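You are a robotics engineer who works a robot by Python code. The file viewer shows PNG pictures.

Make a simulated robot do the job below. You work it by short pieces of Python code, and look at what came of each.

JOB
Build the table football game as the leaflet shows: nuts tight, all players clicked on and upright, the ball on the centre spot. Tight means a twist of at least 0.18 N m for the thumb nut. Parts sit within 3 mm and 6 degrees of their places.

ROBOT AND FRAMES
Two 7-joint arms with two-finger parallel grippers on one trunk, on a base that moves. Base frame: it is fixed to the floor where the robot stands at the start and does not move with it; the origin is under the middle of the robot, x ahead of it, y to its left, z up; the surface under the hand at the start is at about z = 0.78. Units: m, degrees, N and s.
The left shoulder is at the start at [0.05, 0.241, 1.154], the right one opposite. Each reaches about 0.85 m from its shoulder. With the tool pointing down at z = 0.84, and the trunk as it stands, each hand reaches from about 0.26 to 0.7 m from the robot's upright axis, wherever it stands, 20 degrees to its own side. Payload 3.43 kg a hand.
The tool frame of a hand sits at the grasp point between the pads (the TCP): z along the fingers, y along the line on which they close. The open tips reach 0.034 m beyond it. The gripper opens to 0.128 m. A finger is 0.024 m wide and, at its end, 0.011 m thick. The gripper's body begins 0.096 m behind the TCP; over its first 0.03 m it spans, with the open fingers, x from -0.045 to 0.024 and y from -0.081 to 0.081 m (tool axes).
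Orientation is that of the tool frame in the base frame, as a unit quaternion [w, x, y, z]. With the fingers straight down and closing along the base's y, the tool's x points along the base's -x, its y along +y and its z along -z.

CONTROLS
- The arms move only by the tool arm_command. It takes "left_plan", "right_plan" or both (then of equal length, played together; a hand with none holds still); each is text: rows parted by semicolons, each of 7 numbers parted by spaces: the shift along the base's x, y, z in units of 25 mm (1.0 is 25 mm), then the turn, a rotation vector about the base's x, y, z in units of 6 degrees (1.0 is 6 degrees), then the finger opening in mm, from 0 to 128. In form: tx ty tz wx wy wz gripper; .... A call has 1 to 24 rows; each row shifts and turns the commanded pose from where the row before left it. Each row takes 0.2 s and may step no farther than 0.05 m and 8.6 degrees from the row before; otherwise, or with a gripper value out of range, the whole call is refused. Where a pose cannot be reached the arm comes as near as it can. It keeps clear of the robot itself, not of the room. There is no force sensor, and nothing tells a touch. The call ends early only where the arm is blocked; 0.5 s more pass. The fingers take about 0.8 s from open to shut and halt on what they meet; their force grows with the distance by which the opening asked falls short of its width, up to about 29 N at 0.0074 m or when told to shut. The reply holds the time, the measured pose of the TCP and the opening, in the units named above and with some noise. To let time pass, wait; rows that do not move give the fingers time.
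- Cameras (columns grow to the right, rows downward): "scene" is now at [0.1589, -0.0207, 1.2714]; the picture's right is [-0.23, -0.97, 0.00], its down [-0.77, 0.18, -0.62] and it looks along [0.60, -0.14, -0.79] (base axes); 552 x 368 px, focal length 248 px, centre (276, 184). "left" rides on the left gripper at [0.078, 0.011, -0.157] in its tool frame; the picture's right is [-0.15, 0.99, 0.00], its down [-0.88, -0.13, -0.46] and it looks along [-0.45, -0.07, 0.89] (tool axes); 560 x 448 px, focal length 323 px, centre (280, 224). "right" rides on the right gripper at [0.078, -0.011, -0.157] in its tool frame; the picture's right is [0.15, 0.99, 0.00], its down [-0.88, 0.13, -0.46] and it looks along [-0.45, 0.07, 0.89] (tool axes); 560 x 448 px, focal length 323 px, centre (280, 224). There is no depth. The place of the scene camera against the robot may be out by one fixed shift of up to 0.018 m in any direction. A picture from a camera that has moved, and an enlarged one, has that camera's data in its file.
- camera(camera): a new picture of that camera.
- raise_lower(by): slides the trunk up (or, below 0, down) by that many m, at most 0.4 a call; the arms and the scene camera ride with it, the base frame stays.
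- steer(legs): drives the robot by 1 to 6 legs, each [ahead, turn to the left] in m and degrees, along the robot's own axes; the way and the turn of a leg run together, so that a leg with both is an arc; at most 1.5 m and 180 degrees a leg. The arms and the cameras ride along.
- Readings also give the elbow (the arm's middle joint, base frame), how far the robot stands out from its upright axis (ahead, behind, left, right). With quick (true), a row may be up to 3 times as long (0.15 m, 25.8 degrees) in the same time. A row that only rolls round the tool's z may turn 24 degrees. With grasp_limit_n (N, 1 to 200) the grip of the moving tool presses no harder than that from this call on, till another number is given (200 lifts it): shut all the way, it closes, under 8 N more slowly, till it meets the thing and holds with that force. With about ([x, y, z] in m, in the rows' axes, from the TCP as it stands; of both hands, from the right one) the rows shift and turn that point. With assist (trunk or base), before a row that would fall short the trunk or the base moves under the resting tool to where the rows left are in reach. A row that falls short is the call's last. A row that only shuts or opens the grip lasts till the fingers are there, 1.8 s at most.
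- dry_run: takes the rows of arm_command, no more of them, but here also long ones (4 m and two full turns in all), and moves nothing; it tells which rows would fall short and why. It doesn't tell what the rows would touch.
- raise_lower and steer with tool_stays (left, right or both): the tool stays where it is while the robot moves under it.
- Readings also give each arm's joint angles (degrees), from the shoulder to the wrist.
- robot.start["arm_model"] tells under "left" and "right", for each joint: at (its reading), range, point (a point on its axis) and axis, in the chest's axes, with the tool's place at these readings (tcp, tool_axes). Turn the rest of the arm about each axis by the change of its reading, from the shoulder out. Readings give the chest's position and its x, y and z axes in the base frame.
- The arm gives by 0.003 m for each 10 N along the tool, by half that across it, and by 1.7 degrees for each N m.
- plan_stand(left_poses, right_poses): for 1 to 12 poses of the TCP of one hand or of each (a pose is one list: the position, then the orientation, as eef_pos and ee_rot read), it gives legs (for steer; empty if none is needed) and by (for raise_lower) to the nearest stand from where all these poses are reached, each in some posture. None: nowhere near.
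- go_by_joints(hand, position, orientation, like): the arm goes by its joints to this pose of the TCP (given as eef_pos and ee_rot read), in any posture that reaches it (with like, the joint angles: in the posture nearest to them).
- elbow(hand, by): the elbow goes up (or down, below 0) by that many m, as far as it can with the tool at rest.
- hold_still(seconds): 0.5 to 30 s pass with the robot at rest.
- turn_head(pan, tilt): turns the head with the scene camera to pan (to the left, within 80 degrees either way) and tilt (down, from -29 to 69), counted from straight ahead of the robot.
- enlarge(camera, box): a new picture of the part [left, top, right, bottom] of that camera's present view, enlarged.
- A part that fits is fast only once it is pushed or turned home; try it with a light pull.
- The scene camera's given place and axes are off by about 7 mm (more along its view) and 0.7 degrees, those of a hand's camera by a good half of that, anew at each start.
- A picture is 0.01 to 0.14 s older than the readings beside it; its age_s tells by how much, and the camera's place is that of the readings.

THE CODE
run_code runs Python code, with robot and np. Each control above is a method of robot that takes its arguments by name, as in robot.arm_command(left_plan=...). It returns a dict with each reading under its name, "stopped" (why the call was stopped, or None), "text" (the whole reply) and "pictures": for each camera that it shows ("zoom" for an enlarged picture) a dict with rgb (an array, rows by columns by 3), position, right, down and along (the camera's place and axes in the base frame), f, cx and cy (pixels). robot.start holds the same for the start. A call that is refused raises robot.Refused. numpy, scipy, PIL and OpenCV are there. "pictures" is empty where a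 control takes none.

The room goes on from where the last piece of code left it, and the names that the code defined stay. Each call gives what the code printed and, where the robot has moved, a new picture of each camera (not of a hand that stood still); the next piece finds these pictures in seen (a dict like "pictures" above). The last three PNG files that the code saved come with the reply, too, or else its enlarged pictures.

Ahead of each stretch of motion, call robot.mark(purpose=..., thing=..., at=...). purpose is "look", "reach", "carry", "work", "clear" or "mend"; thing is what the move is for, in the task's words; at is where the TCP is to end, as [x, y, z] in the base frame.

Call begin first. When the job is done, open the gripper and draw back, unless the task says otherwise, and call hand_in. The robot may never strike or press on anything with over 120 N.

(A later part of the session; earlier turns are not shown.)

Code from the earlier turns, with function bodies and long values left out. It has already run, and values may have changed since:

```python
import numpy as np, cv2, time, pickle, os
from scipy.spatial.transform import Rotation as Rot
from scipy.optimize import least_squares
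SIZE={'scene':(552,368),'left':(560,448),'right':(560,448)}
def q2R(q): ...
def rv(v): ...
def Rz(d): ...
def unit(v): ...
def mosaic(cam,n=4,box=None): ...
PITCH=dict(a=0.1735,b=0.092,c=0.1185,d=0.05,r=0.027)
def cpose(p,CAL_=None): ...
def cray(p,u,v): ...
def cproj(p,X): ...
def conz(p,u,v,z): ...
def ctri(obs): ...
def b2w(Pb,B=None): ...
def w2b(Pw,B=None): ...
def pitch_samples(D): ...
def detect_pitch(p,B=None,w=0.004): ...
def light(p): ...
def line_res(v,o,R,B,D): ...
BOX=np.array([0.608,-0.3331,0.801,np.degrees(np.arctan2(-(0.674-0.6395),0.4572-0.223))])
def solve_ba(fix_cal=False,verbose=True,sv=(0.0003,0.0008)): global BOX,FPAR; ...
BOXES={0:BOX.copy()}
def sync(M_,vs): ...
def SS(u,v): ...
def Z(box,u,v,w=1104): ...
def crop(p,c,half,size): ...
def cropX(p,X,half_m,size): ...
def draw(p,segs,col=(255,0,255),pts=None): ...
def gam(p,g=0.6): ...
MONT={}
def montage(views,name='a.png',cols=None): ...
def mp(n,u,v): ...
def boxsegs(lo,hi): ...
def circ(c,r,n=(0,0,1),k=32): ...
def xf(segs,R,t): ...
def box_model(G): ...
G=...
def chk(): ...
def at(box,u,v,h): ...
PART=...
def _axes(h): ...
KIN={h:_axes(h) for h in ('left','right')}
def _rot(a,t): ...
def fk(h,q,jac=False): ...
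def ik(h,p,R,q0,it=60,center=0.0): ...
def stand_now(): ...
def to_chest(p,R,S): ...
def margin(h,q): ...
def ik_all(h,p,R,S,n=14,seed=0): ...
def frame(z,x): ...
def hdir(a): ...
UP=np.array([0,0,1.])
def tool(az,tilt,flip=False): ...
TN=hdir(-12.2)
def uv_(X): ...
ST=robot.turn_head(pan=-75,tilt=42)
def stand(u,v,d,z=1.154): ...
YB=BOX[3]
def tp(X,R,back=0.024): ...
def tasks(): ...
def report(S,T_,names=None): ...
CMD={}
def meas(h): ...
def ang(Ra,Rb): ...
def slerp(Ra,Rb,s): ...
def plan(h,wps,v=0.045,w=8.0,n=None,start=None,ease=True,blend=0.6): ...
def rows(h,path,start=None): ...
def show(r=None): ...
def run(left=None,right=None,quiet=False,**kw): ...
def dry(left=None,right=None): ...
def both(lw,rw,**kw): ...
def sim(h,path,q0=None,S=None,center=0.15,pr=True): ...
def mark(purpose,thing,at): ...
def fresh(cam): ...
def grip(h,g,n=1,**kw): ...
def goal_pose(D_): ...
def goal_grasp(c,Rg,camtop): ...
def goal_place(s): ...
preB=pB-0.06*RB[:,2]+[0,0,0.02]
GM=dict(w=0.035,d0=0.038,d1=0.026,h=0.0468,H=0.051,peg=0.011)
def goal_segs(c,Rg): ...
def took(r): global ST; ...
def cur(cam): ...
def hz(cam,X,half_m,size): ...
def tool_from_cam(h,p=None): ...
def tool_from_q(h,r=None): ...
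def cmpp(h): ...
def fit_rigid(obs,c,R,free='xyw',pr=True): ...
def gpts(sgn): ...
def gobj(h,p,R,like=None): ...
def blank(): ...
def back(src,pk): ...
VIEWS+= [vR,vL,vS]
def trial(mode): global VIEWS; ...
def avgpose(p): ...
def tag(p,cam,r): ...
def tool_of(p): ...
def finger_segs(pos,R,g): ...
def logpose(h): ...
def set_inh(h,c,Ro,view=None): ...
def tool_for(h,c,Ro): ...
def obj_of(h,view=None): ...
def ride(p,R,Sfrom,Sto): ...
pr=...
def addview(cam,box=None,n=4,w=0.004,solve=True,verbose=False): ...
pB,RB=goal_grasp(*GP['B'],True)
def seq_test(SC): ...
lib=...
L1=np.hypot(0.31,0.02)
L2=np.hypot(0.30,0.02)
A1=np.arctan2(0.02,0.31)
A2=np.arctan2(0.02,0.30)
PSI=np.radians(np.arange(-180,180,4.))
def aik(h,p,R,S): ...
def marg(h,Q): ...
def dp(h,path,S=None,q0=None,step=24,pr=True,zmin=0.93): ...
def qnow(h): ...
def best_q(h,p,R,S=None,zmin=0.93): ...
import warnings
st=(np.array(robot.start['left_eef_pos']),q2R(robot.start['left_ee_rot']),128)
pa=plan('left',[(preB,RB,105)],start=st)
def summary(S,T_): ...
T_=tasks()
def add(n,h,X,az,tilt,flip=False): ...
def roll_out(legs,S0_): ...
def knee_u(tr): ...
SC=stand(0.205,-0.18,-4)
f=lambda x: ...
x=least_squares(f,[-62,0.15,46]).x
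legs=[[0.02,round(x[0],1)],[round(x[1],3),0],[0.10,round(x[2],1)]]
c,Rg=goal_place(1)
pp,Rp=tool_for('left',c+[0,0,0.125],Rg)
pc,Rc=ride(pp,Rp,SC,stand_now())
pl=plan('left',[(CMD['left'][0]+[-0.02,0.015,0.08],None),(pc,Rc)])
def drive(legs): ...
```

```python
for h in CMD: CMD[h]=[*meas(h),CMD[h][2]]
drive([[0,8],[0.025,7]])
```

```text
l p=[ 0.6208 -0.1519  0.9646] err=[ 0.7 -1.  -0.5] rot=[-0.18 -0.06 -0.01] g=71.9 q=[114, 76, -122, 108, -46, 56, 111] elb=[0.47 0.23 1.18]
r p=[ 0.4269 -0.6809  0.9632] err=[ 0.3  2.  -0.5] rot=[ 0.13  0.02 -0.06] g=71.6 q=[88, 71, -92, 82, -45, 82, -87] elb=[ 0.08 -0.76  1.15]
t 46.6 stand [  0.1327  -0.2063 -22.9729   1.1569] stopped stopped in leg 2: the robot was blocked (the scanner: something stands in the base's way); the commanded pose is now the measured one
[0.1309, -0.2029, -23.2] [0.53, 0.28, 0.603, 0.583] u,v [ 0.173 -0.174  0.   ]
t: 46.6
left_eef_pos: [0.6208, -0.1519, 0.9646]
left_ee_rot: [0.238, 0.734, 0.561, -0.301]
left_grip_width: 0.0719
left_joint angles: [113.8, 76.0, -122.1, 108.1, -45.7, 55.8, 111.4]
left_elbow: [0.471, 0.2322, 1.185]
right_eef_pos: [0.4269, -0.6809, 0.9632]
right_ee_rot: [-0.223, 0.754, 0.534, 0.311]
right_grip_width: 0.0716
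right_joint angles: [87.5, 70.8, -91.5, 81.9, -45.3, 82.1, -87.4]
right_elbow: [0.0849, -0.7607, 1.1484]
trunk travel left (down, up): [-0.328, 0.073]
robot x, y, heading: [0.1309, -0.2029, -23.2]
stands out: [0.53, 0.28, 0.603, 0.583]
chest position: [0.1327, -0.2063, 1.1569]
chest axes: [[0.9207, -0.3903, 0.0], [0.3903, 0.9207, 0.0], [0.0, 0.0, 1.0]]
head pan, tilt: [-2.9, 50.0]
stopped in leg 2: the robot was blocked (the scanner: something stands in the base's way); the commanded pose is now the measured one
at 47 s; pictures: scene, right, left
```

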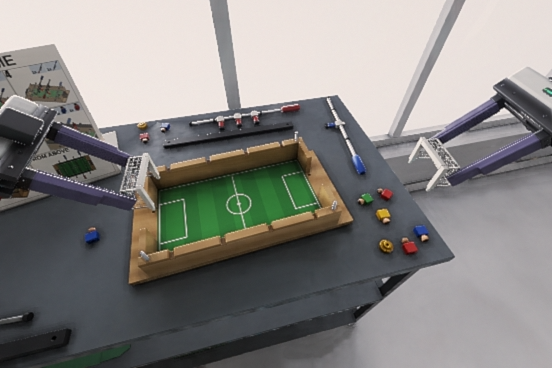

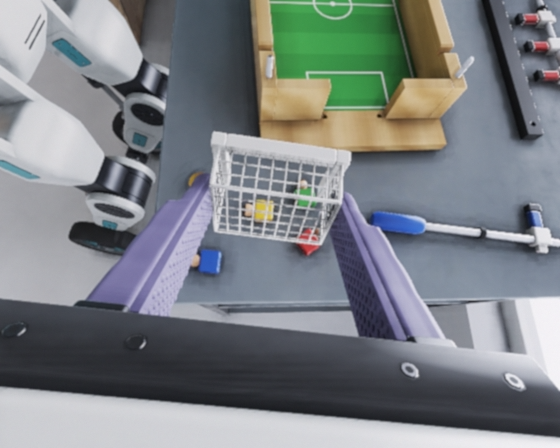

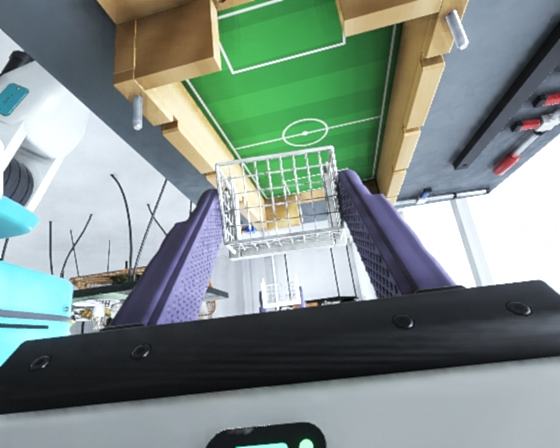

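```python
for h in CMD: CMD[h]=[*meas(h),CMD[h][2]]
EP=1; BOXES[1]=BOX.copy()
Lv4=addview('left',solve=False); Rv4=addview('right',solve=False); Sv4=addview('scene',[0,90,460,300],solve=False)
info=solve_ba(sv=(0.0006,0.001)); print(BOXES)
for k,v in enumerate(VIEWS): print(v['cam'],np.round(v['dv']*1000,2),info.get(k))
for m,v in zip((Lv4,Rv4,Sv4),VIEWS[-3:]): m['dv']=v['dv']; cur(m['cam'])['dv']=v['dv']
S=box_model(G)
montage([draw(cropX(Rv4,b2w([0,-0.186,0.01]),0.06,500),S),draw(cropX(Rv4,b2w([-0.1,-0.16,0.06]),0.04,500),S),draw(cropX(Rv4,b2w([0.1,-0.16,0.06]),0.04,500),S),
 draw(cropX(Lv4,b2w([-0.1,0.16,0.06]),0.04,500),S),draw(cropX(Lv4,b2w([0.1,0.16,0.06]),0.04,500),S),draw(cropX(Sv4,b2w([0,0.186,0.01]),0.06,500),S)],'a.png',3)
```

```text
left [-0.33  2.43 -1.75  8.36  5.39  4.28] +- [0.3 0.3 0.9 0.8 1.1 0.8]
right [ 3.69 -1.3   1.81  1.2  -3.38  4.96] +- [0.2 0.3 0.9 0.8 0.8 0.8]
scene [ -4.08  -1.1    7.34 -11.7   -7.94  -1.35] +- [3.9 4.2 5.1 0.8 0.9 0.9]
shift [ -9.37   0.83 -12.07] +- [3.3 4.  5.8]
F [0.0119 0.0011 0.0339] pitch {'a': 0.17324, 'b': 0.092, 'c': 0.11934, 'd': 0.05026, 'r': 0.027}
BOX [ 0.6079 -0.3311  0.7969 -8.6858] +- [0.0005 0.0005 0.0005 0.0588]
{0: array([ 0.6069, -0.3324,  0.7968, -8.5946]), 1: array([ 0.6079, -0.3311,  0.7969, -8.6858])}
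left [ 0.21  0.13 -0.24  0.57 -0.03  0.26] (130, 0.08)
right [ 0.1  -0.26 -0.29 -0.87  0.36  0.  ] (238, 0.081)
scene [-0.19  0.3  -0.    0.28  0.15  0.61] (216, 0.1)
right [-0.67  0.43  0.26  0.41 -0.16 -0.83] (192, 0.092)
left [-0.01 -0.34  0.34 -0.27  0.12  0.05] None
scene [ 0.06  0.44 -0.03  0.26  0.03  0.62] (163, 0.107)
right [ 0.44 -0.8   0.11  0.03 -1.28 -0.25] (120, 0.069)
left [-0.52  0.26  0.34  0.23  0.19 -0.71] (240, 0.393)
right [ 0.78  0.48 -0.51 -0.34 -0.4   0.16] (113, 0.076)
scene [-0.18 -0.85  0.01 -0.39  0.19 -1.35] (256, 0.095)
at 47 s; pictures: a.png
```

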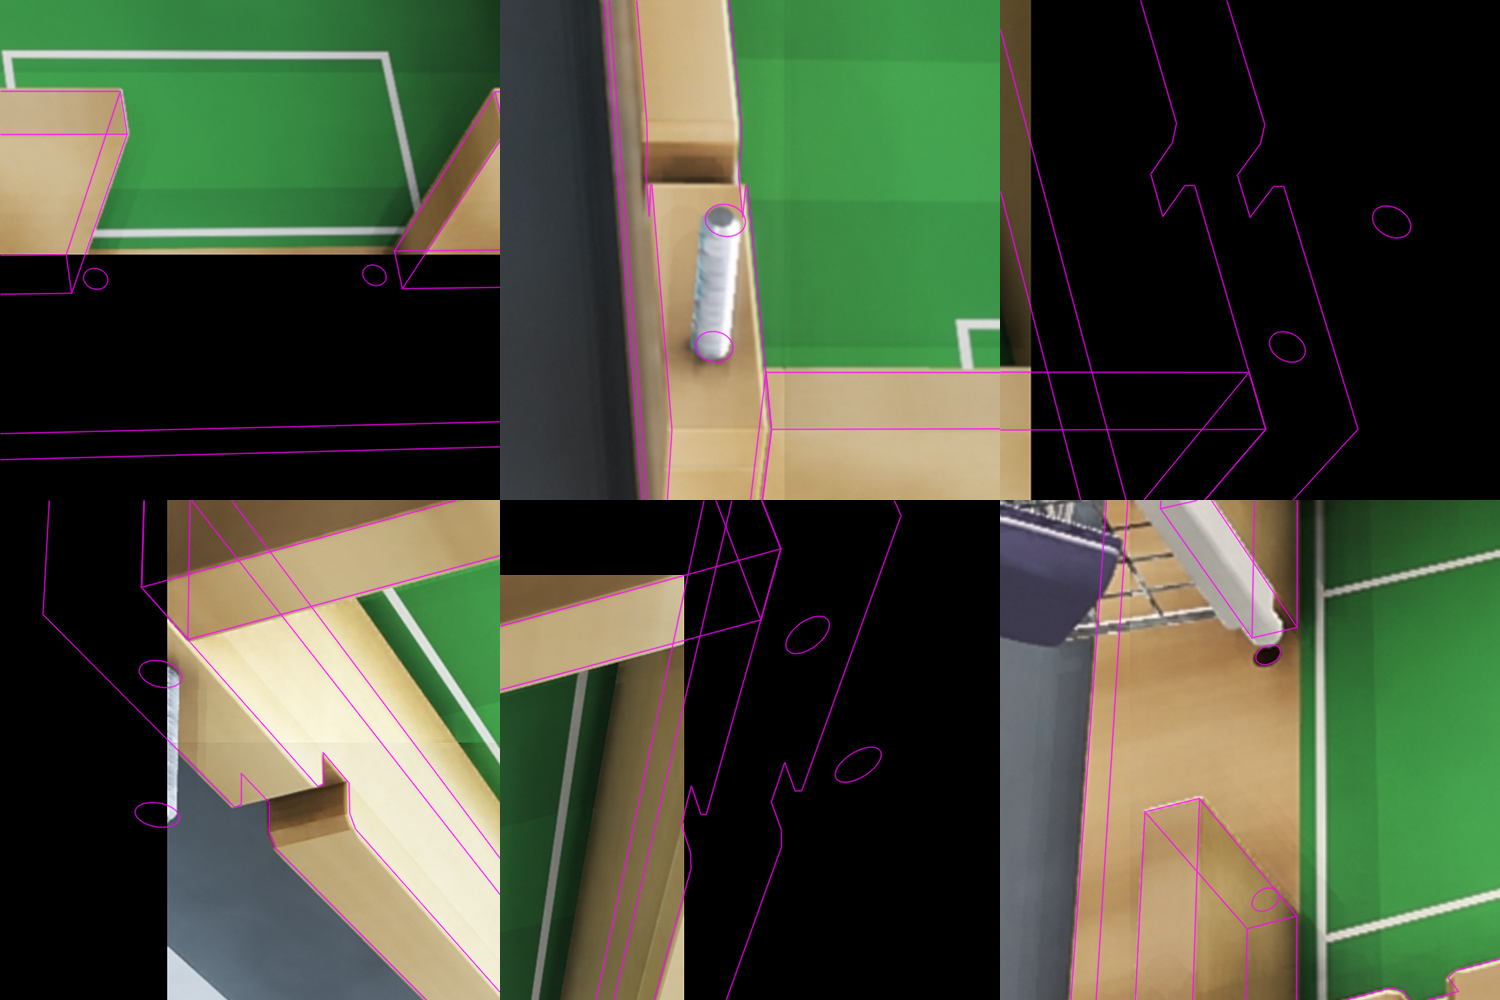

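```python
def gpose(h,s,dz):
    c,Rg=goal_place(s); return tool_for(h,c+[0,0,dz],Rg)
PL={}
for h,s in (('left',1),('right',-1)):
    a=gpose(h,s,0.085); PL[h]=plan(h,[a]); 
n=max(len(x) for x in PL.values())
for h,s in (('left',1),('right',-1)):
    a=gpose(h,s,0.085); PL[h]=plan(h,[a],n=n); sim(h,PL[h]+plan(h,[gpose(h,s,0)],start=PL[h][-1]))
mark('carry','goals',gpose('right',-1,0)[0])
run(**PL)
vs=[]
for h,s in (('left',1),('right',-1)):
    logpose(h); c,Rg=obj_of(h); print(w2b(c)); S=goal_segs(c,Rg)+box_model(G)
    vs+=[draw(hz(h,c+Rg@[0.01,0,0.015],0.06,560),S),draw(hz('scene',c+Rg@[0.01,0,0.015],0.06,560),S)]
montage(vs,'a.png',2)
```

```text
sim left n=9 end=[98, 76, -128, 99, -39, 43, 92] margin=19@8 err=0.1 jump=8 elbz=1.16
sim right n=9 end=[76, 34, -93, 55, -47, 74, -96] margin=34@0 err=0.0 jump=7 elbz=1.09
l p=[ 0.6415 -0.1062  0.9256] err=[-0.3  0.   0.5] rot=[0.03 0.03 0.1 ] g=71.9 q=[111, 82, -125, 105, -47, 54, 107] elb=[0.45 0.25 1.17]
r p=[ 0.5716 -0.5557  0.9239] err=[-1.6  0.7  0.1] rot=[-0.28 -0.06  0.07] g=71.6 q=[85, 38, -93, 63, -46, 77, -88] elb=[ 0.25 -0.71  1.13]
t 48.3 stand [  0.1326  -0.2063 -22.9729   1.1565] stopped None
left tool-cmd [0.5 0.4 0.5] [0.04 0.02 0.14] cam-read [1.4 0.8 0.1]
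[0.0006 0.1865 0.085 ]
right tool-cmd [-2.1  1.4  0.1] [-0.24 -0.01  0.02] cam-read [-0.6  1.3 -0.1]
[-0.0022 -0.1851  0.0844]
at 48 s; pictures: scene, right, left, a.png
```

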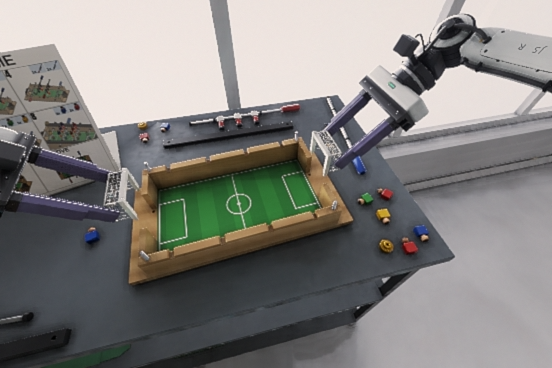

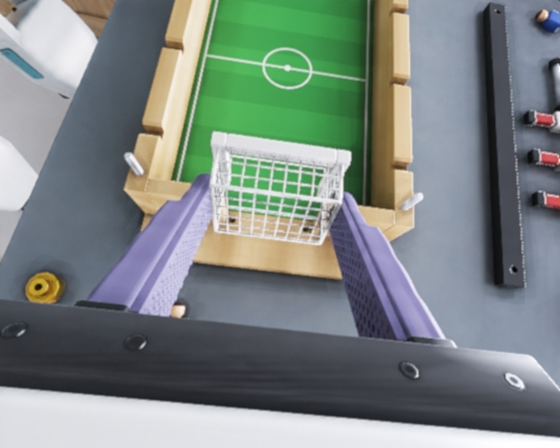

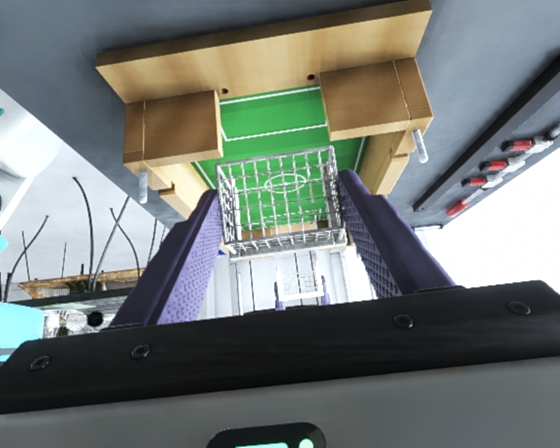

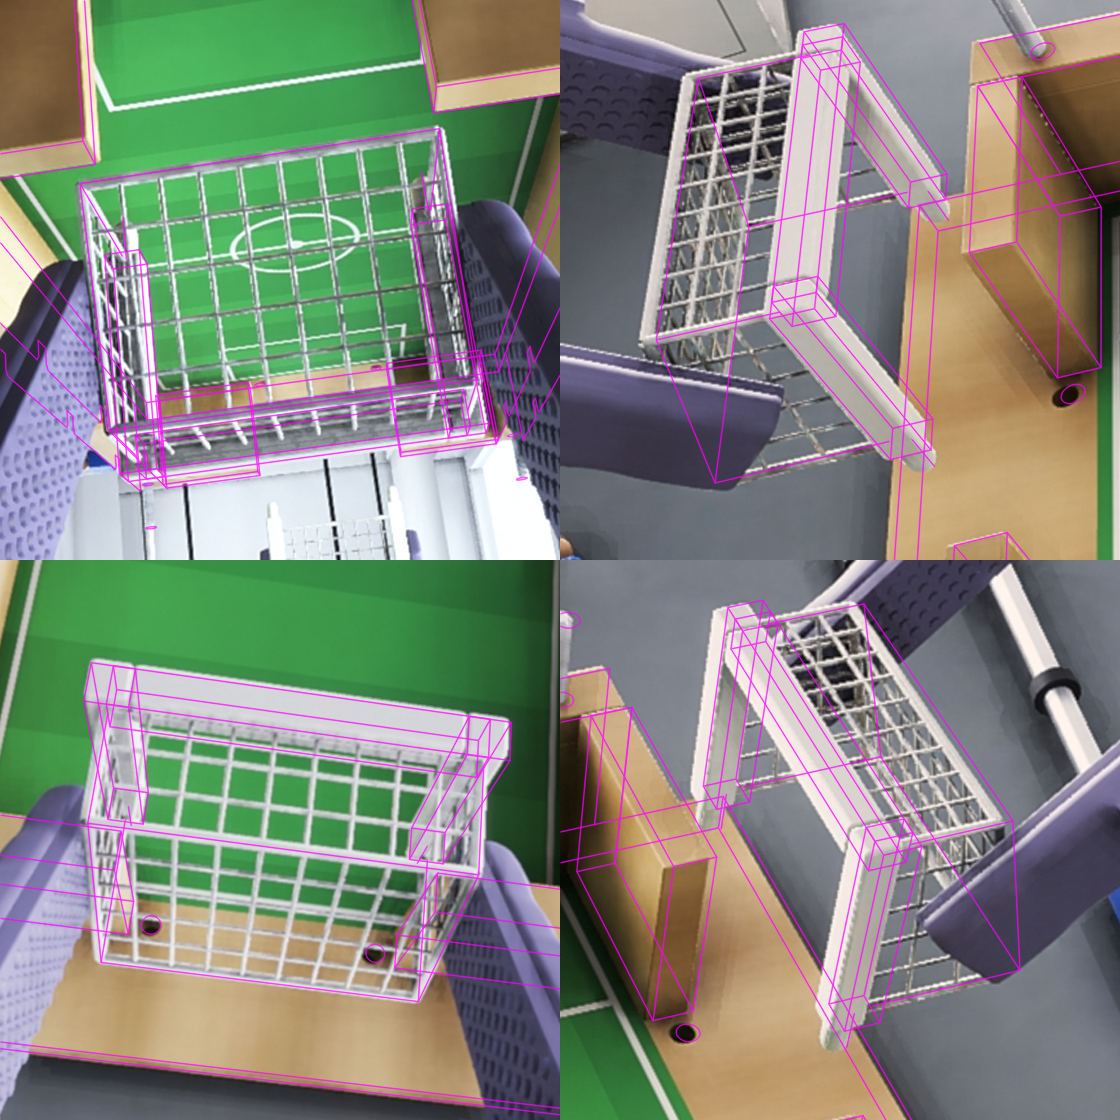

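```python
lib=r'''
def pitch_box(cam,pad=0):
    p=cur(cam); s=p['f']/(247.6 if cam=='scene' else 322.6); o,R=cpose(p)
    Pw=b2w([[x,y,0] for x in np.linspace(-0.092,0.092,9) for y in np.linspace(-0.173,0.173,17)]); Pw=Pw[((Pw-o)@R)[:,2]>0.05]; uv=cproj(p,Pw)/s
    W,H=SIZE[cam]; uv=uv[(uv[:,0]>0)&(uv[:,0]<W)&(uv[:,1]>0)&(uv[:,1]<(H if cam=='scene' else 330))]
    return [uv[:,0].min()-pad,uv[:,1].min()-pad,uv[:,0].max()+pad,uv[:,1].max()+pad]
def reg(cam,keep=True,w=0.004,n=4,pad=0,m=None,sv=(0.001,0.0015)):
    """register the present view on the pitch lines (box taken as fixed); sets cur(cam)['dv']"""
    if m is None: m=tag(mosaic(cam,n,pitch_box(cam,pad)),cam,ST)
    m.pop('dv',None); o,R=cpose(m); dv=np.zeros(6)
    for it in range(2):
        m['dv']=dv; m['lines']=detect_pitch(m,w=w if it==0 else 0.001)
        f=lambda x:np.r_[line_res(m,o+x[:3],rv(x[3:])@R,BOX,PITCH)/0.0002/np.sqrt(max(1,len(m['lines'])/100)),x[:3]/sv[0],x[3:]/sv[1]]
        dv=least_squares(f,dv,x_scale=0.001,loss='cauchy',f_scale=1.5).x
    m['dv']=dv; lr=line_res(m,*cpose(m),BOX,PITCH); m['lines']=[l for l,e in zip(m['lines'],lr) if abs(e)<0.0005]; m['ep']=EP
    cur(cam)['dv']=dv; print(cam,'reg n',len(m['lines']),'of',len(lr),'med',round(float(np.median(np.abs(lr)))*1000,3) if len(lr) else None,'dv',np.round(dv*1000,2))
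    if keep and len(m['lines'])>40: SPARE.append(light(m))
    return m
SPARE=[]
'''
open('lib12.py','w').write(lib); exec(lib)
for c_ in ('left','right','scene'): reg(c_)
vs=[]
for h,s in (('left',1),('right',-1)):
    c,Rg=obj_of(h); print(w2b(c)); 
    vs+=[hz(h,c+Rg@[0.01,0,0.015],0.055,600),hz('scene',c+Rg@[0.01,0,0.015],0.055,600)]
montage(vs,'a.png',2)
```

```text
left reg n 142 of 145 med 0.071 dv [-0.74 -0.05  0.23 -1.61  0.82  0.47]
right reg n 195 of 197 med 0.054 dv [ 0.57  0.47 -0.78  1.01 -1.59 -0.25]
scene reg n 263 of 263 med 0.054 dv [-0.2  -0.9  -0.02 -0.34  0.22 -1.31]
[-0.0001  0.1862  0.0856]
[-0.0014 -0.1843  0.0838]
at 48 s; pictures: a.png
```

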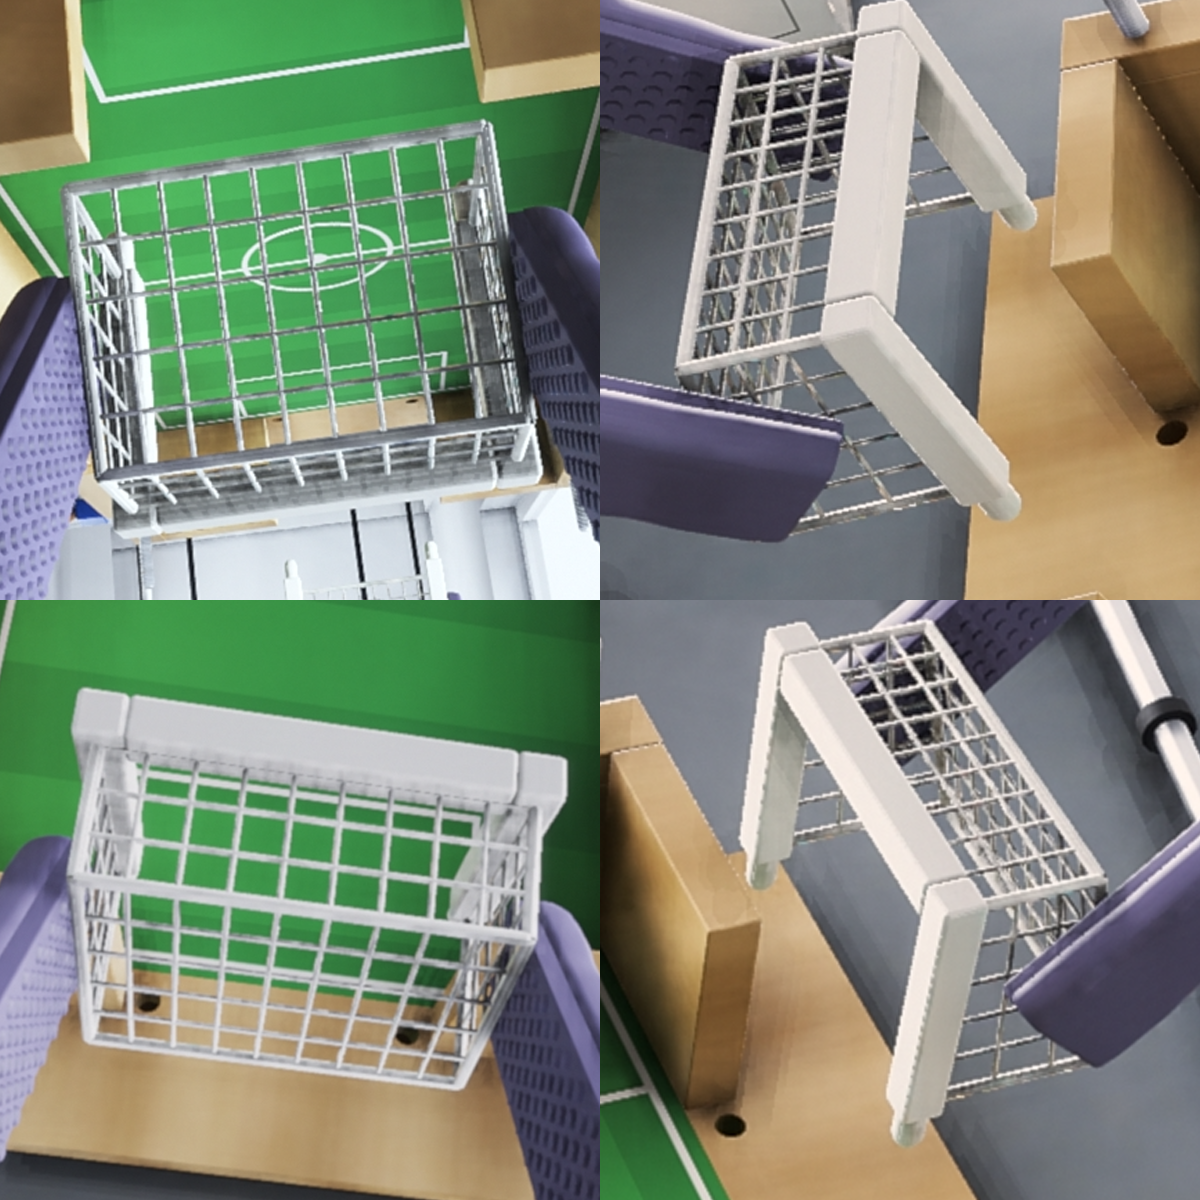

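```python
MA=MONT['a']
OBS={'left':[('bb',1,67,190),('bb',-1,486,124),('tb',1,103,477),('tb',-1,527,418),('tb',1,682,370),('tb',-1,732,61),('peg',1,1005,502),('peg',-1,1021,213),('top',1,852,311),('top',-1,884,15)],
 'right':[('tb',-1,74,878),('tb',1,531,937),('bb',-1,90,1040),('bb',1,459,1085),('top',-1,101,711),('top',1,543,777),('tb',1,931,625),('tb',-1,1102,881),('peg',1,761,876),('peg',-1,908,1131),('top',1,792,640),('top',-1,954,895)]}
P0={h:obj_of(h) for h in OBS}
def f(x,out=False):
    d0,d1,hh,H,pg,w,wp=x[:7]; res=[(x[:7]-[0.038,0.026,0.0478,0.051,-0.007,0.035,0.035])/[0.001,0.001,0.001,0.001,0.002,0.0005,0.0003]*0.3]; o={}
    for k,h in enumerate(OBS):
        d=x[7+6*k:13+6*k]; c=P0[h][0]+d[:3]; R=rv(d[3:])@P0[h][1]; o[h]=(c,R); res.append(d[3:]/0.02*0.3)
        for n,s,u,v in OBS[h]:
            m={'bb':[d0,s*w,0.001],'tb':[d1,s*w,hh],'top':[0,s*wp,H],'peg':[0,s*wp,pg]}[n]; oo,dd=cray(*mp(MA,u,v)); res.append(np.cross(c+R@m-oo,dd)*1000)
    return o if out else np.concatenate(res)
s_=least_squares(f,np.r_[0.038,0.026,0.0478,0.051,-0.007,0.035,0.035,np.zeros(12)],x_scale=0.001); print(s_.x[:7]*1000,np.sqrt(np.mean(s_.fun**2)))
o=f(s_.x,True)
for k,(h,s) in enumerate((('left',1),('right',-1))):
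    c,R=o[h]; ct,Rt=goal_place(s); print(h,np.round(s_.x[7+6*k:13+6*k]*1000,2),'pegs',[np.round(w2b(c+R@[0,y,-0.007])*1000,1) for y in (0.035,-0.035)],np.degrees(Rot.from_matrix(Rz(-BOX[3])@R@Rt.T@Rz(BOX[3])).as_rotvec()))
    set_inh(h,c,R)
print(w2b(conz(*mp(MA,1172,433),BOX[2]-0.0003)),w2b(conz(*mp(MA,730,1125),BOX[2]-0.0003)),w2b(conz(*mp(MA,148,1002),BOX[2]-0.0003)),w2b(conz(*mp(MA,407,1035),BOX[2]-0.0003)))
```

```text
[38.1566 27.1026 48.273  52.0252 -6.1625 34.9792 34.8797] 0.19390760637565654
left [ 0.02 -0.95 -0.15  3.55 -0.75  3.89] pegs [array([-35. , 185. ,  78.5]), array([ 35. , 185.5,  78.4])] [0.1433 0.0458 0.3879]
right [-0.29  0.89 -0.78 -7.15  4.86 -1.19] pegs [array([  33.1, -183.5,   75.9]), array([ -36.9, -183.5,   76. ])] [-0.6083  0.0919 -0.0575]
[ 0.0351  0.1862 -0.0003] [ 0.0353 -0.1861 -0.0003] [-0.0347 -0.1862 -0.0003] [ 0.0352 -0.1862 -0.0003]
at 48 s; pictures: none, as the robot has not moved
```

```python
G.update(hx=0.035,hy=0.1861,z0=-0.0003); GM.update(d0=0.0382,d1=0.0271,h=0.0473,H=0.052,peg=0.009)
def cmd_for(h,p,R,view=None):
    """command that brings the true tool to (p,R), judged from the present (registered) view"""
    pos,Rt=tool_of(view or cur(h)); return CMD[h][0]+(p-pos),R@Rt.T@CMD[h][1]
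PL={}
for h,s in (('left',1),('right',-1)):
    a=cmd_for(h,*gpose(h,s,0.012)); PL[h]=plan(h,[(a[0]+[0,0,0.055],a[1]),a],n=6,v=0.02,blend=0.2)
run(**PL)
for c_ in ('left','right','scene'): reg(c_)
vs=[]
for h,s in (('left',1),('right',-1)):
    logpose(h); c,Rg=obj_of(h); print('pegs',[np.round(w2b(c+Rg@[0,y,-0.009])*1000,1) for y in (0.035,-0.035)]); S=goal_segs(c,Rg)+box_model(G)
    vs+=[draw(hz(h,c+Rg@[0.005,0,0.005],0.052,600),S),draw(hz('scene',c+Rg@[0.005,0,0.02],0.05,600),S)]
montage(vs,'a.png',2)
```

```text
l p=[ 0.6423 -0.1031  0.8538] err=[0.2 2.2 2.6] rot=[ 0.26  0.09 -0.05] g=71.9 q=[100, 78, -127, 100, -41, 46, 95] elb=[0.47 0.24 1.15]
r p=[ 0.5752 -0.561   0.8516] err=[ 0.6 -1.3 -0.5] rot=[-0.19 -0.11  0.02] g=71.6 q=[77, 35, -93, 56, -46, 75, -96] elb=[ 0.26 -0.7   1.09]
t 49.9 stand [  0.1338  -0.2065 -22.9729   1.1505] stopped None
left reg n 69 of 72 med 0.07 dv [ 0.06 -1.27 -0.67 -1.93 -0.    0.29]
right reg n 134 of 134 med 0.042 dv [ 1.15  1.24 -0.5   2.24 -1.45  0.55]
scene reg n 261 of 261 med 0.05 dv [-0.13 -0.99 -0.07 -0.19  0.22 -1.21]
left tool-cmd [0.7 0.8 1.6] [ 0.11  0.07 -0.02] cam-read [ 0.6  0.  -1.4]
pegs [array([-34.4, 187. ,   3.2]), array([ 35.6, 186.8,   3.1])]
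right tool-cmd [ 0.4  0.4 -1.1] [-0.05 -0.18  0.04] cam-read [-3.2  0.1 -0.5]
pegs [array([  36.9, -187.3,    2.4]), array([ -33.1, -187.4,    2.3])]
at 50 s; pictures: scene, right, left, a.png
```

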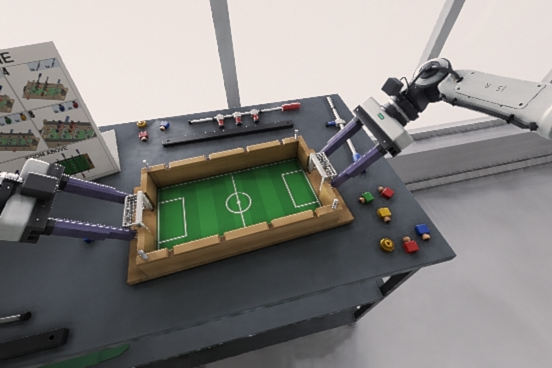

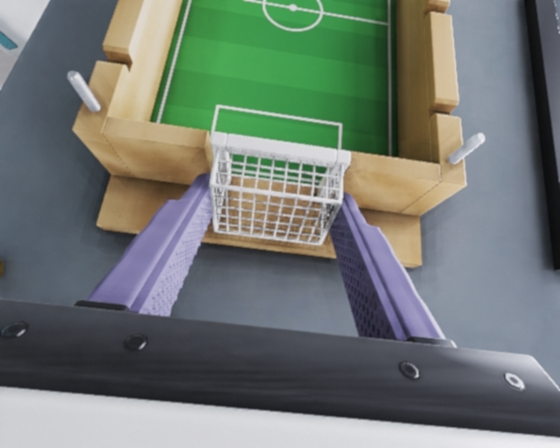

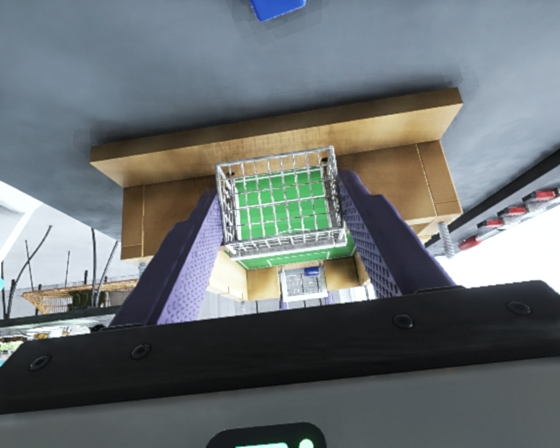

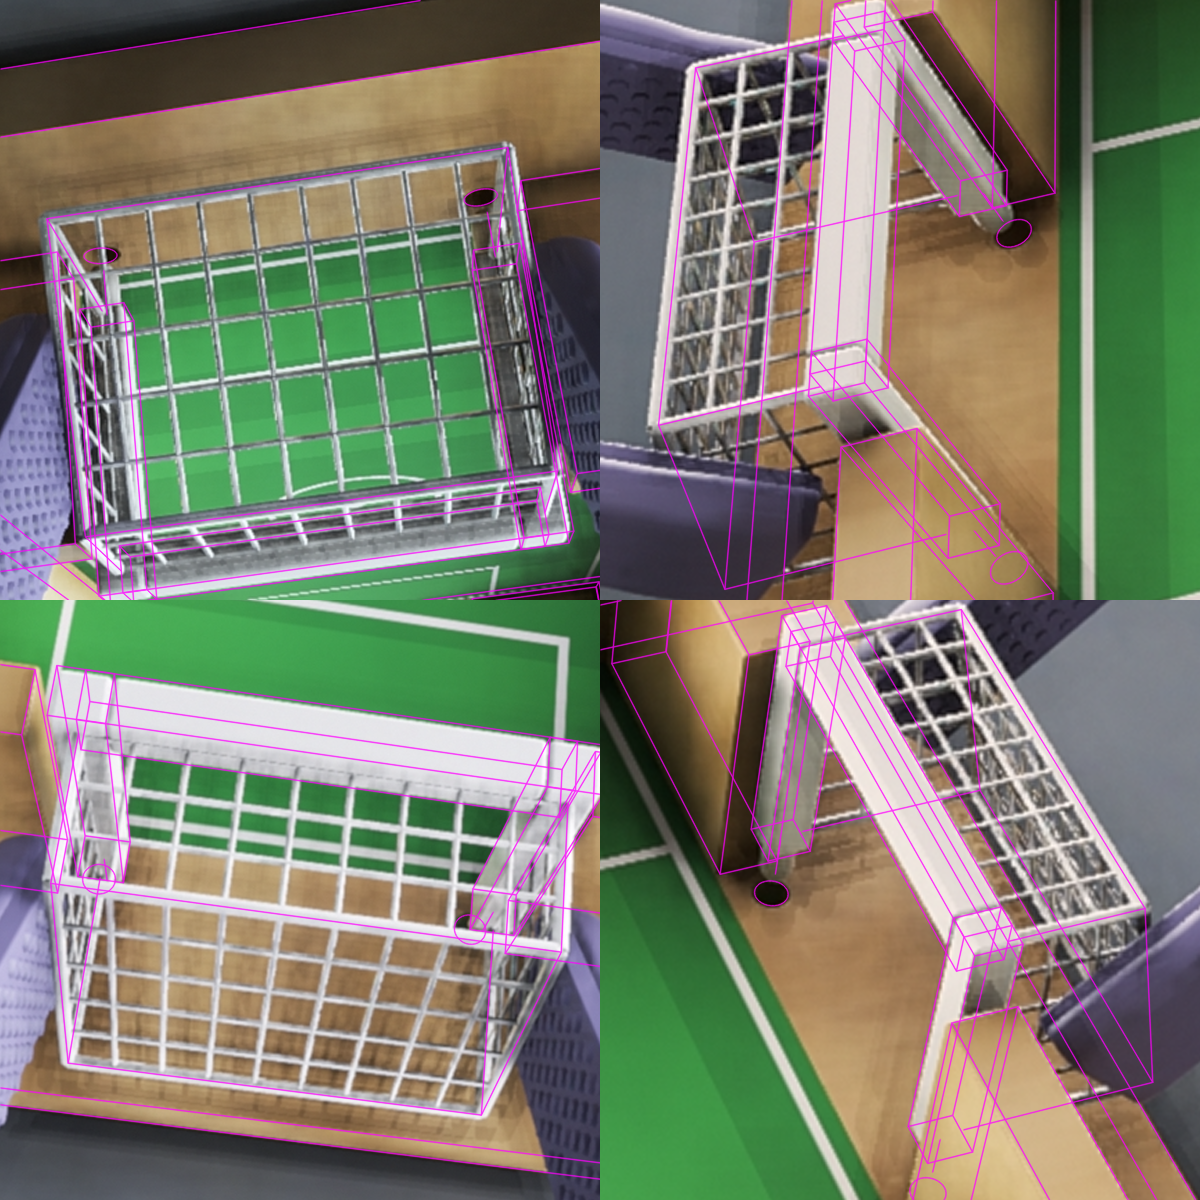

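```python
def pegs():
    for h,s in (('left',1),('right',-1)):
        reg(h); logpose(h); c,Rg=obj_of(h); print('   goal origin',np.round((w2b(c)-[0,s*G['hy'],G['z0']])*1000,1),'rot',np.round(np.degrees(Rot.from_matrix(Rg@goal_place(s)[1].T).as_rotvec()),2))
PL={}
for h,s in (('left',1),('right',-1)):
    a=cmd_for(h,*gpose(h,s,0.0100)); PL[h]=[(*a,0),(*a,0)]
run(**PL); pegs(); blank()
```

```text
l p=[ 0.6416 -0.1055  0.8509] err=[0.3 0.3 2.2] rot=[ 0.42  0.09 -0.23] g=71.9 q=[100, 77, -127, 100, -41, 45, 95] elb=[0.47 0.24 1.15]
r p=[ 0.5714 -0.5583  0.8508] err=[-1.6 -0.2  0.3] rot=[-0.13 -0.1   0.08] g=71.6 q=[77, 35, -93, 56, -46, 75, -95] elb=[ 0.26 -0.7   1.09]
t 50.5 stand [  0.1337  -0.2065 -22.9729   1.1505] stopped None
left reg n 62 of 63 med 0.048 dv [-0.15 -0.35 -0.88 -2.17  0.07  0.5 ]
left tool-cmd [1.  0.1 1.2] [ 0.26  0.08 -0.13] cam-read [ 1.   0.7 -1.2]
   goal origin [ 0.3 -0.5  9.4] rot [ 0.16  0.01 -0.11]
right reg n 133 of 133 med 0.04 dv [ 1.3  -0.53 -0.98  1.91 -1.92 -0.68]
right tool-cmd [-0.5  0.  -1.3] [ 0.01 -0.23  0.04] cam-read [-1.1  0.7 -1.5]
   goal origin [-0.7 -0.5  9.8] rot [ 0.06 -0.05 -0.  ]
at 51 s; pictures: scene, z.png
```

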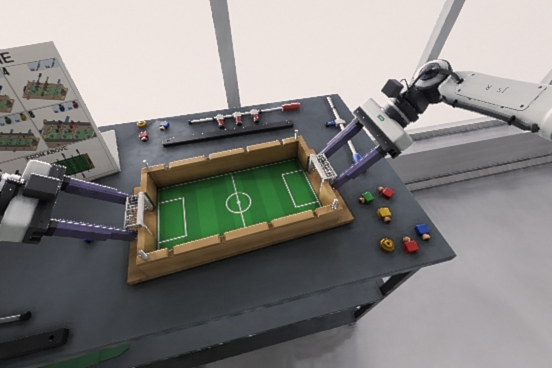

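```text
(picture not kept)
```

```python
mark('work','goals',gpose('right',-1,0)[0])
PL={}
for h,s in (('left',1),('right',-1)):
    a=cmd_for(h,*gpose(h,s,0.0)); b=(a[0]+CMD[h][0])/2; b[2]=a[0][2]
    PL[h]=plan(h,[(b+[0,0,0.007],a[1]),(b+[0,0,-0.002],a[1])],n=5,ease=False,blend=0)
run(**PL); reg('scene'); pegs()
def goal_views(placed=True):
    vs=[]
    for h,s in (('left',1),('right',-1)):
        c,Rg=goal_place(s); S=goal_segs(c,Rg)
        vs+=[draw(hz(h,c+Rg@[0.005,0,0.015],0.052,500),S),draw(hz('scene',c+Rg@[0.005,0,0.02],0.05,500),S)]
    montage(vs,'a.png',2)
goal_views()
```

```text
l p=[ 0.6421 -0.105   0.8392] err=[1.  0.4 2.1] rot=[-0.01  0.2  -0.01] g=71.9 q=[98, 77, -126, 99, -38, 44, 92] elb=[0.47 0.24 1.15]
r p=[ 0.5739 -0.5586  0.84  ] err=[ 0.5 -0.7  1.3] rot=[ 0.03 -0.27  0.12] g=71.6 q=[76, 34, -93, 55, -46, 75, -96] elb=[ 0.26 -0.7   1.09]
t 51.8 stand [  0.1312  -0.2064 -22.9676   1.151 ] stopped None
scene reg n 261 of 261 med 0.047 dv [-0.2  -0.95 -0.03 -0.19  0.2  -1.18]
left reg n 66 of 66 med 0.039 dv [-0.72 -0.74  0.17 -1.56  0.32 -0.18]
left tool-cmd [ 0.3 -0.7  2.7] [-0.13  0.17 -0.07] cam-read [ 0.4 -0.7  0.3]
   goal origin [-0.3 -1.5 -0.2] rot [-0.39  0.09  0.06]
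right reg n 117 of 118 med 0.041 dv [-0.32  0.51 -0.73  2.63 -1.43 -0.11]
right tool-cmd [0.2 0.2 0.5] [ 0.18 -0.35  0.06] cam-read [-0.6 -0.  -0.5]
   goal origin [ 0.2  0.2 -0.1] rot [ 0.18 -0.12  0.02]
at 52 s; pictures: scene, right, left, a.png
```

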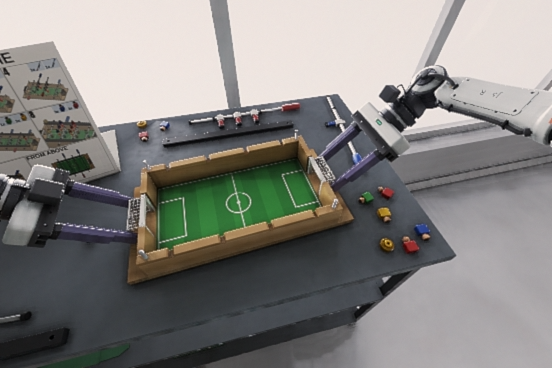

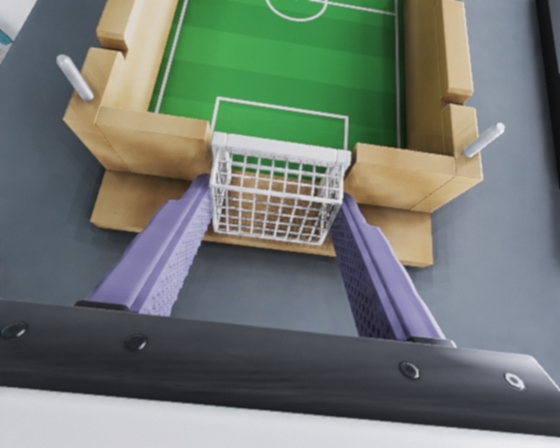

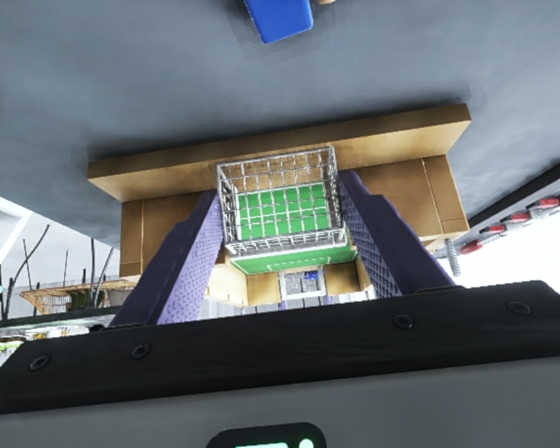

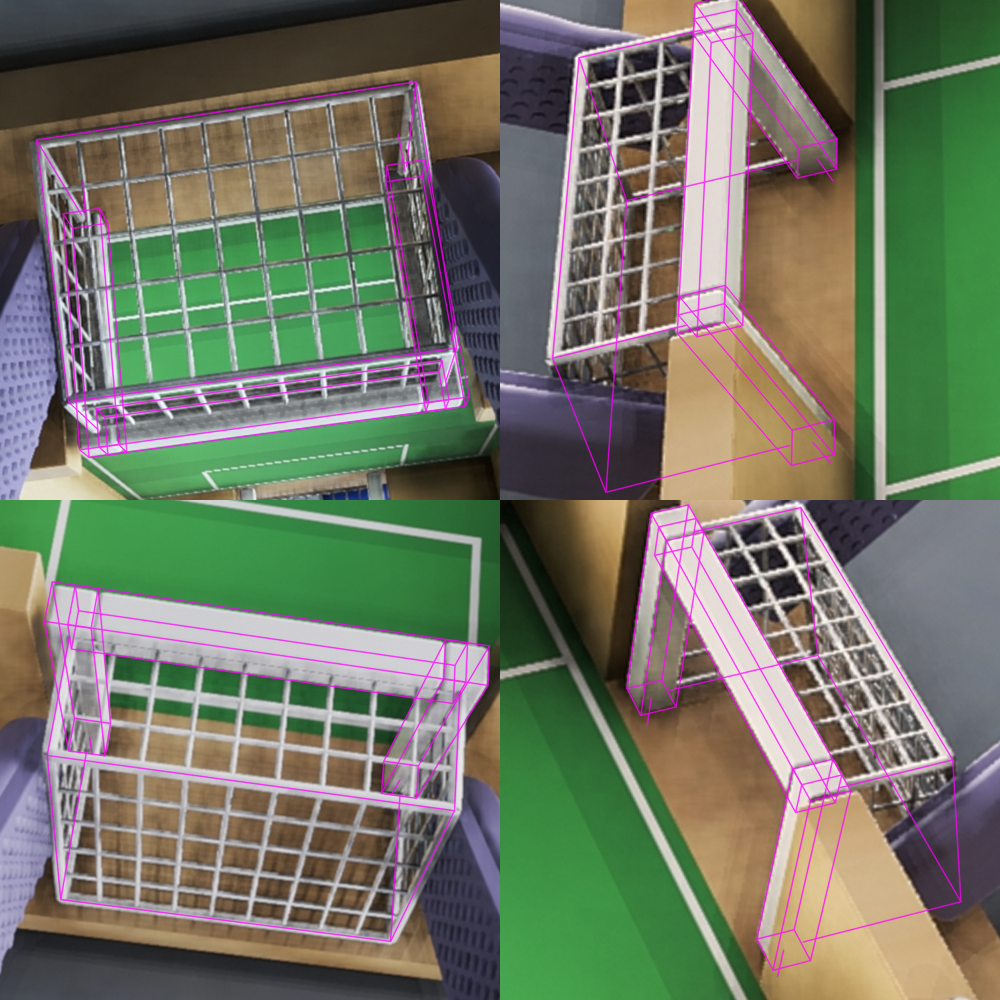

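```python
PL={h:[(CMD[h][0]+[0,0,0.002],CMD[h][1],0)]*2+[(CMD[h][0]+[0,0,0.004],CMD[h][1],0),(CMD[h][0]+[0,0,0.006],CMD[h][1],0)] for h in CMD}
run(**PL,grasp_limit_n=1); reg('scene',keep=False); pegs(); goal_views()
```

```text
l p=[ 0.6403 -0.1053  0.8443] err=[-0.8  0.1  1.2] rot=[ 0.04  0.24 -0.13] g=72.4 q=[98, 77, -126, 100, -39, 44, 93] elb=[0.47 0.24 1.15]
r p=[ 0.5735 -0.5597  0.8443] err=[ 0.1 -1.8 -0.4] rot=[ 0.11 -0.2   0.15] g=72.3 q=[76, 35, -93, 55, -46, 75, -96] elb=[ 0.26 -0.7   1.09]
t 53.0 stand [  0.132   -0.2066 -22.9729   1.1503] stopped None
scene reg n 261 of 261 med 0.05 dv [-0.17 -0.97  0.01 -0.26  0.2  -1.21]
left reg n 74 of 75 med 0.065 dv [-0.02 -0.45  0.26 -1.87 -0.29  0.6 ]
left tool-cmd [ 0.5 -0.3  1.1] [-0.04  0.15 -0.11] cam-read [ 2.5  0.2 -1. ]
   goal origin [-0.2 -1.   4.2] rot [-0.31  0.06  0.02]
right reg n 122 of 122 med 0.032 dv [-0.06  0.9  -0.77  0.79 -2.27 -0.8 ]
right tool-cmd [ 0.1 -0.3 -1.3] [ 0.13 -0.33  0.06] cam-read [-0.8  1.2 -0.4]
   goal origin [ 0.3 -0.3  4.1] rot [ 0.12 -0.11  0.02]
at 53 s; pictures: scene, right, left, a.png
```

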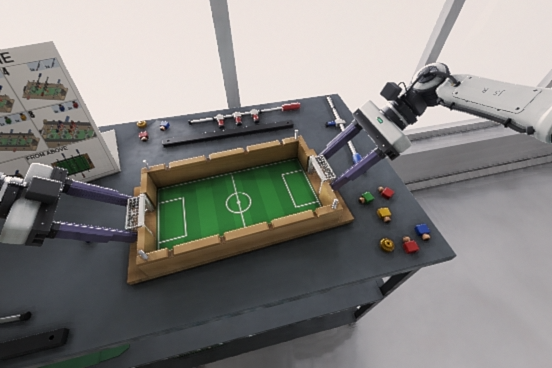

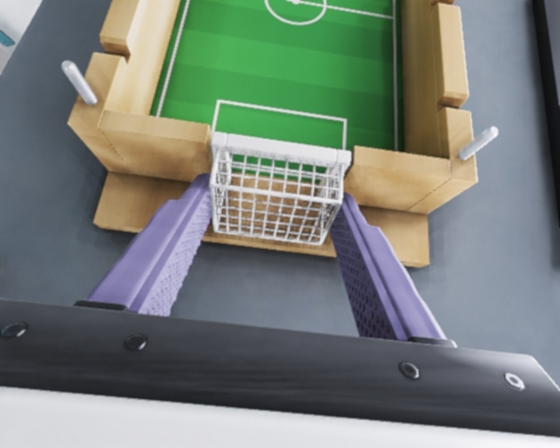

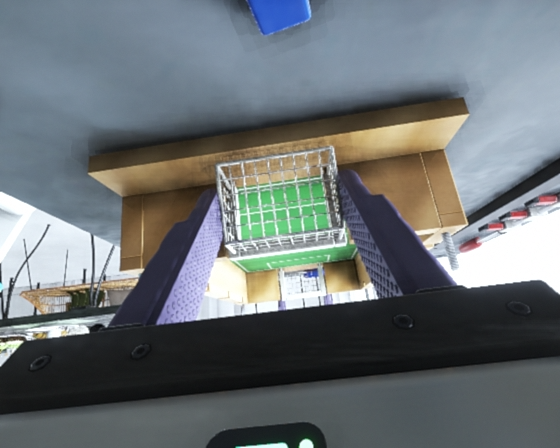

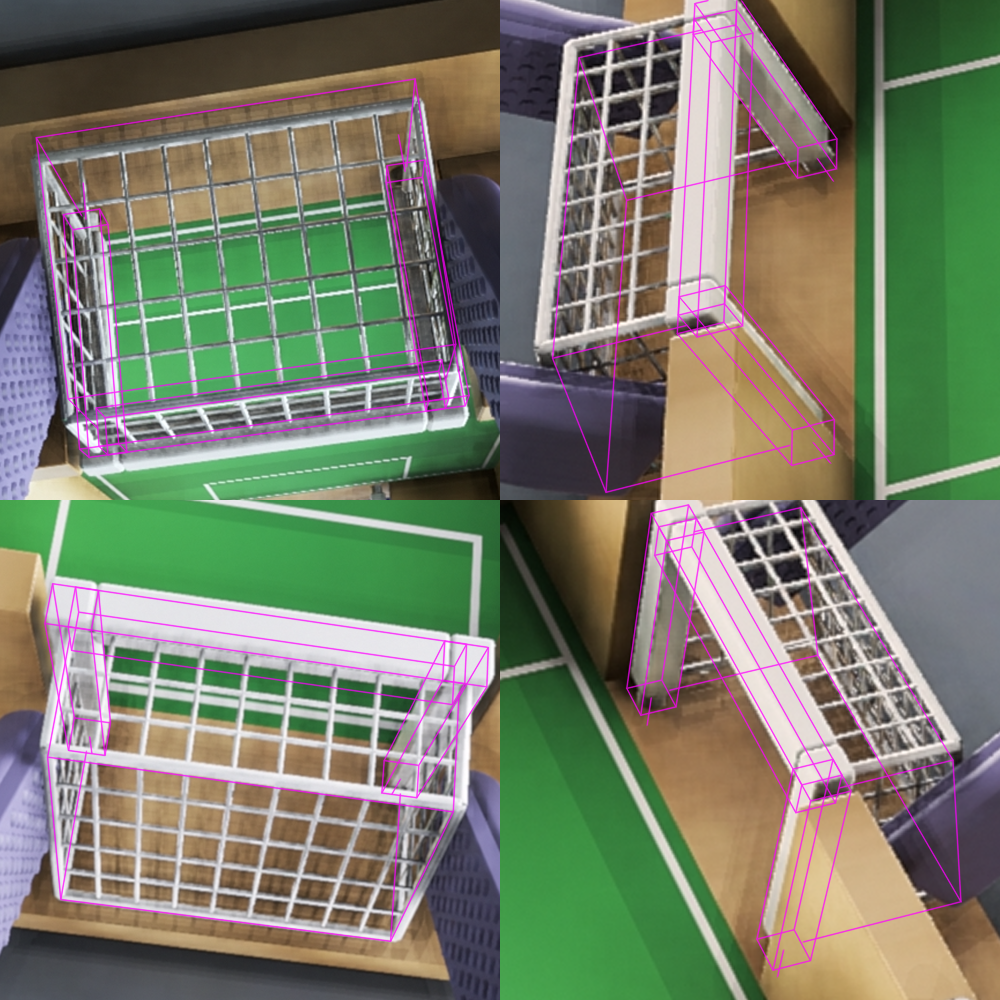

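```python
base={h:cmd_for(h,*gpose(h,s,0.0)) for h,s in (('left',1),('right',-1))}
for h in base: base[h]=(np.r_[CMD[h][0][:2],base[h][0][2]],CMD[h][1])
PL={h:[(base[h][0]+[0,0,dz],base[h][1],0) for dz in (0.002,-0.001,-0.003,-0.005,-0.0065,-0.0065)] for h in base}
run(**PL,grasp_limit_n=200); pegs()
v1=[hz(h,goal_place(s)[0]+goal_place(s)[1]@[0.005,0,0.015],0.052,500) for h,s in (('left',1),('right',-1))]
PL={h:[(base[h][0]+[0,0,dz],base[h][1],0) for dz in (-0.002,0,0,0,0,0.0015,0.003)] for h in base}
run(**PL,grasp_limit_n=1); reg('scene',keep=False); pegs(); goal_views()
```

```text
l p=[ 0.64   -0.1043  0.8395] err=[-1.1  1.1  6.8] rot=[-0.12  0.16  0.09] g=71.3 q=[97, 76, -126, 99, -38, 44, 92] elb=[0.47 0.24 1.15]
r p=[ 0.5744 -0.5581  0.8399] err=[ 1.  -0.2  5.7] rot=[ 0.28 -0.24  0.23] g=71.7 q=[76, 34, -92, 54, -46, 75, -97] elb=[ 0.26 -0.69  1.08]
t 54.4 stand [  0.1308  -0.206  -22.9676   1.1514] stopped None
left reg n 64 of 64 med 0.043 dv [-0.38 -1.51 -0.22 -2.27  0.09 -0.04]
left tool-cmd [ 0.3 -0.8  7.1] [-0.26  0.21  0.07] cam-read [ 3.8 -0.6  0.2]
   goal origin [-0.2 -1.7 -0.1] rot [-0.52  0.13  0.2 ]
right reg n 115 of 115 med 0.032 dv [-0.52 -0.28 -0.43  2.37 -2.6  -1.15]
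right tool-cmd [ 0.5 -0.6  5. ] [ 0.35 -0.4   0.06] cam-read [-1.2 -0.5 -0.8]
   goal origin [ 0.7 -0.5  0. ] rot [ 0.35 -0.17  0.02]
l p=[ 0.6412 -0.1056  0.8431] err=[ 0.1 -0.2  0.9] rot=[0.24 0.14 0.09] g=72.5 q=[98, 78, -126, 100, -40, 45, 94] elb=[0.47 0.24 1.15]
r p=[ 0.5727 -0.5581  0.8436] err=[-0.7 -0.2 -0.1] rot=[-0.44 -0.28  0.02] g=72.4 q=[77, 35, -93, 56, -47, 75, -95] elb=[ 0.26 -0.7   1.09]
t 56.1 stand [  0.132   -0.2049 -22.9729   1.146 ] stopped None
scene reg n 261 of 261 med 0.05 dv [-0.15 -0.96  0.02 -0.16  0.31 -1.22]
left reg n 67 of 69 med 0.036 dv [ 0.12 -0.78 -0.09 -1.58 -1.03  0.55]
left tool-cmd [ 0.5 -0.2  0.5] [0.17 0.09 0.11] cam-read [ 0.4  1.6 -1.1]
   goal origin [-0.  -0.8  2.4] rot [-0.09  0.01  0.23]
right reg n 108 of 113 med 0.04 dv [ 0.3   0.34 -1.    3.16 -1.27  0.72]
right tool-cmd [-0.5  0.4 -1.8] [-0.24 -0.3   0.04] cam-read [-0.3 -0.7 -1.7]
   goal origin [-0.4 -0.1  2.3] rot [-0.25 -0.08  0.  ]
at 56 s; pictures: scene, a.png
```

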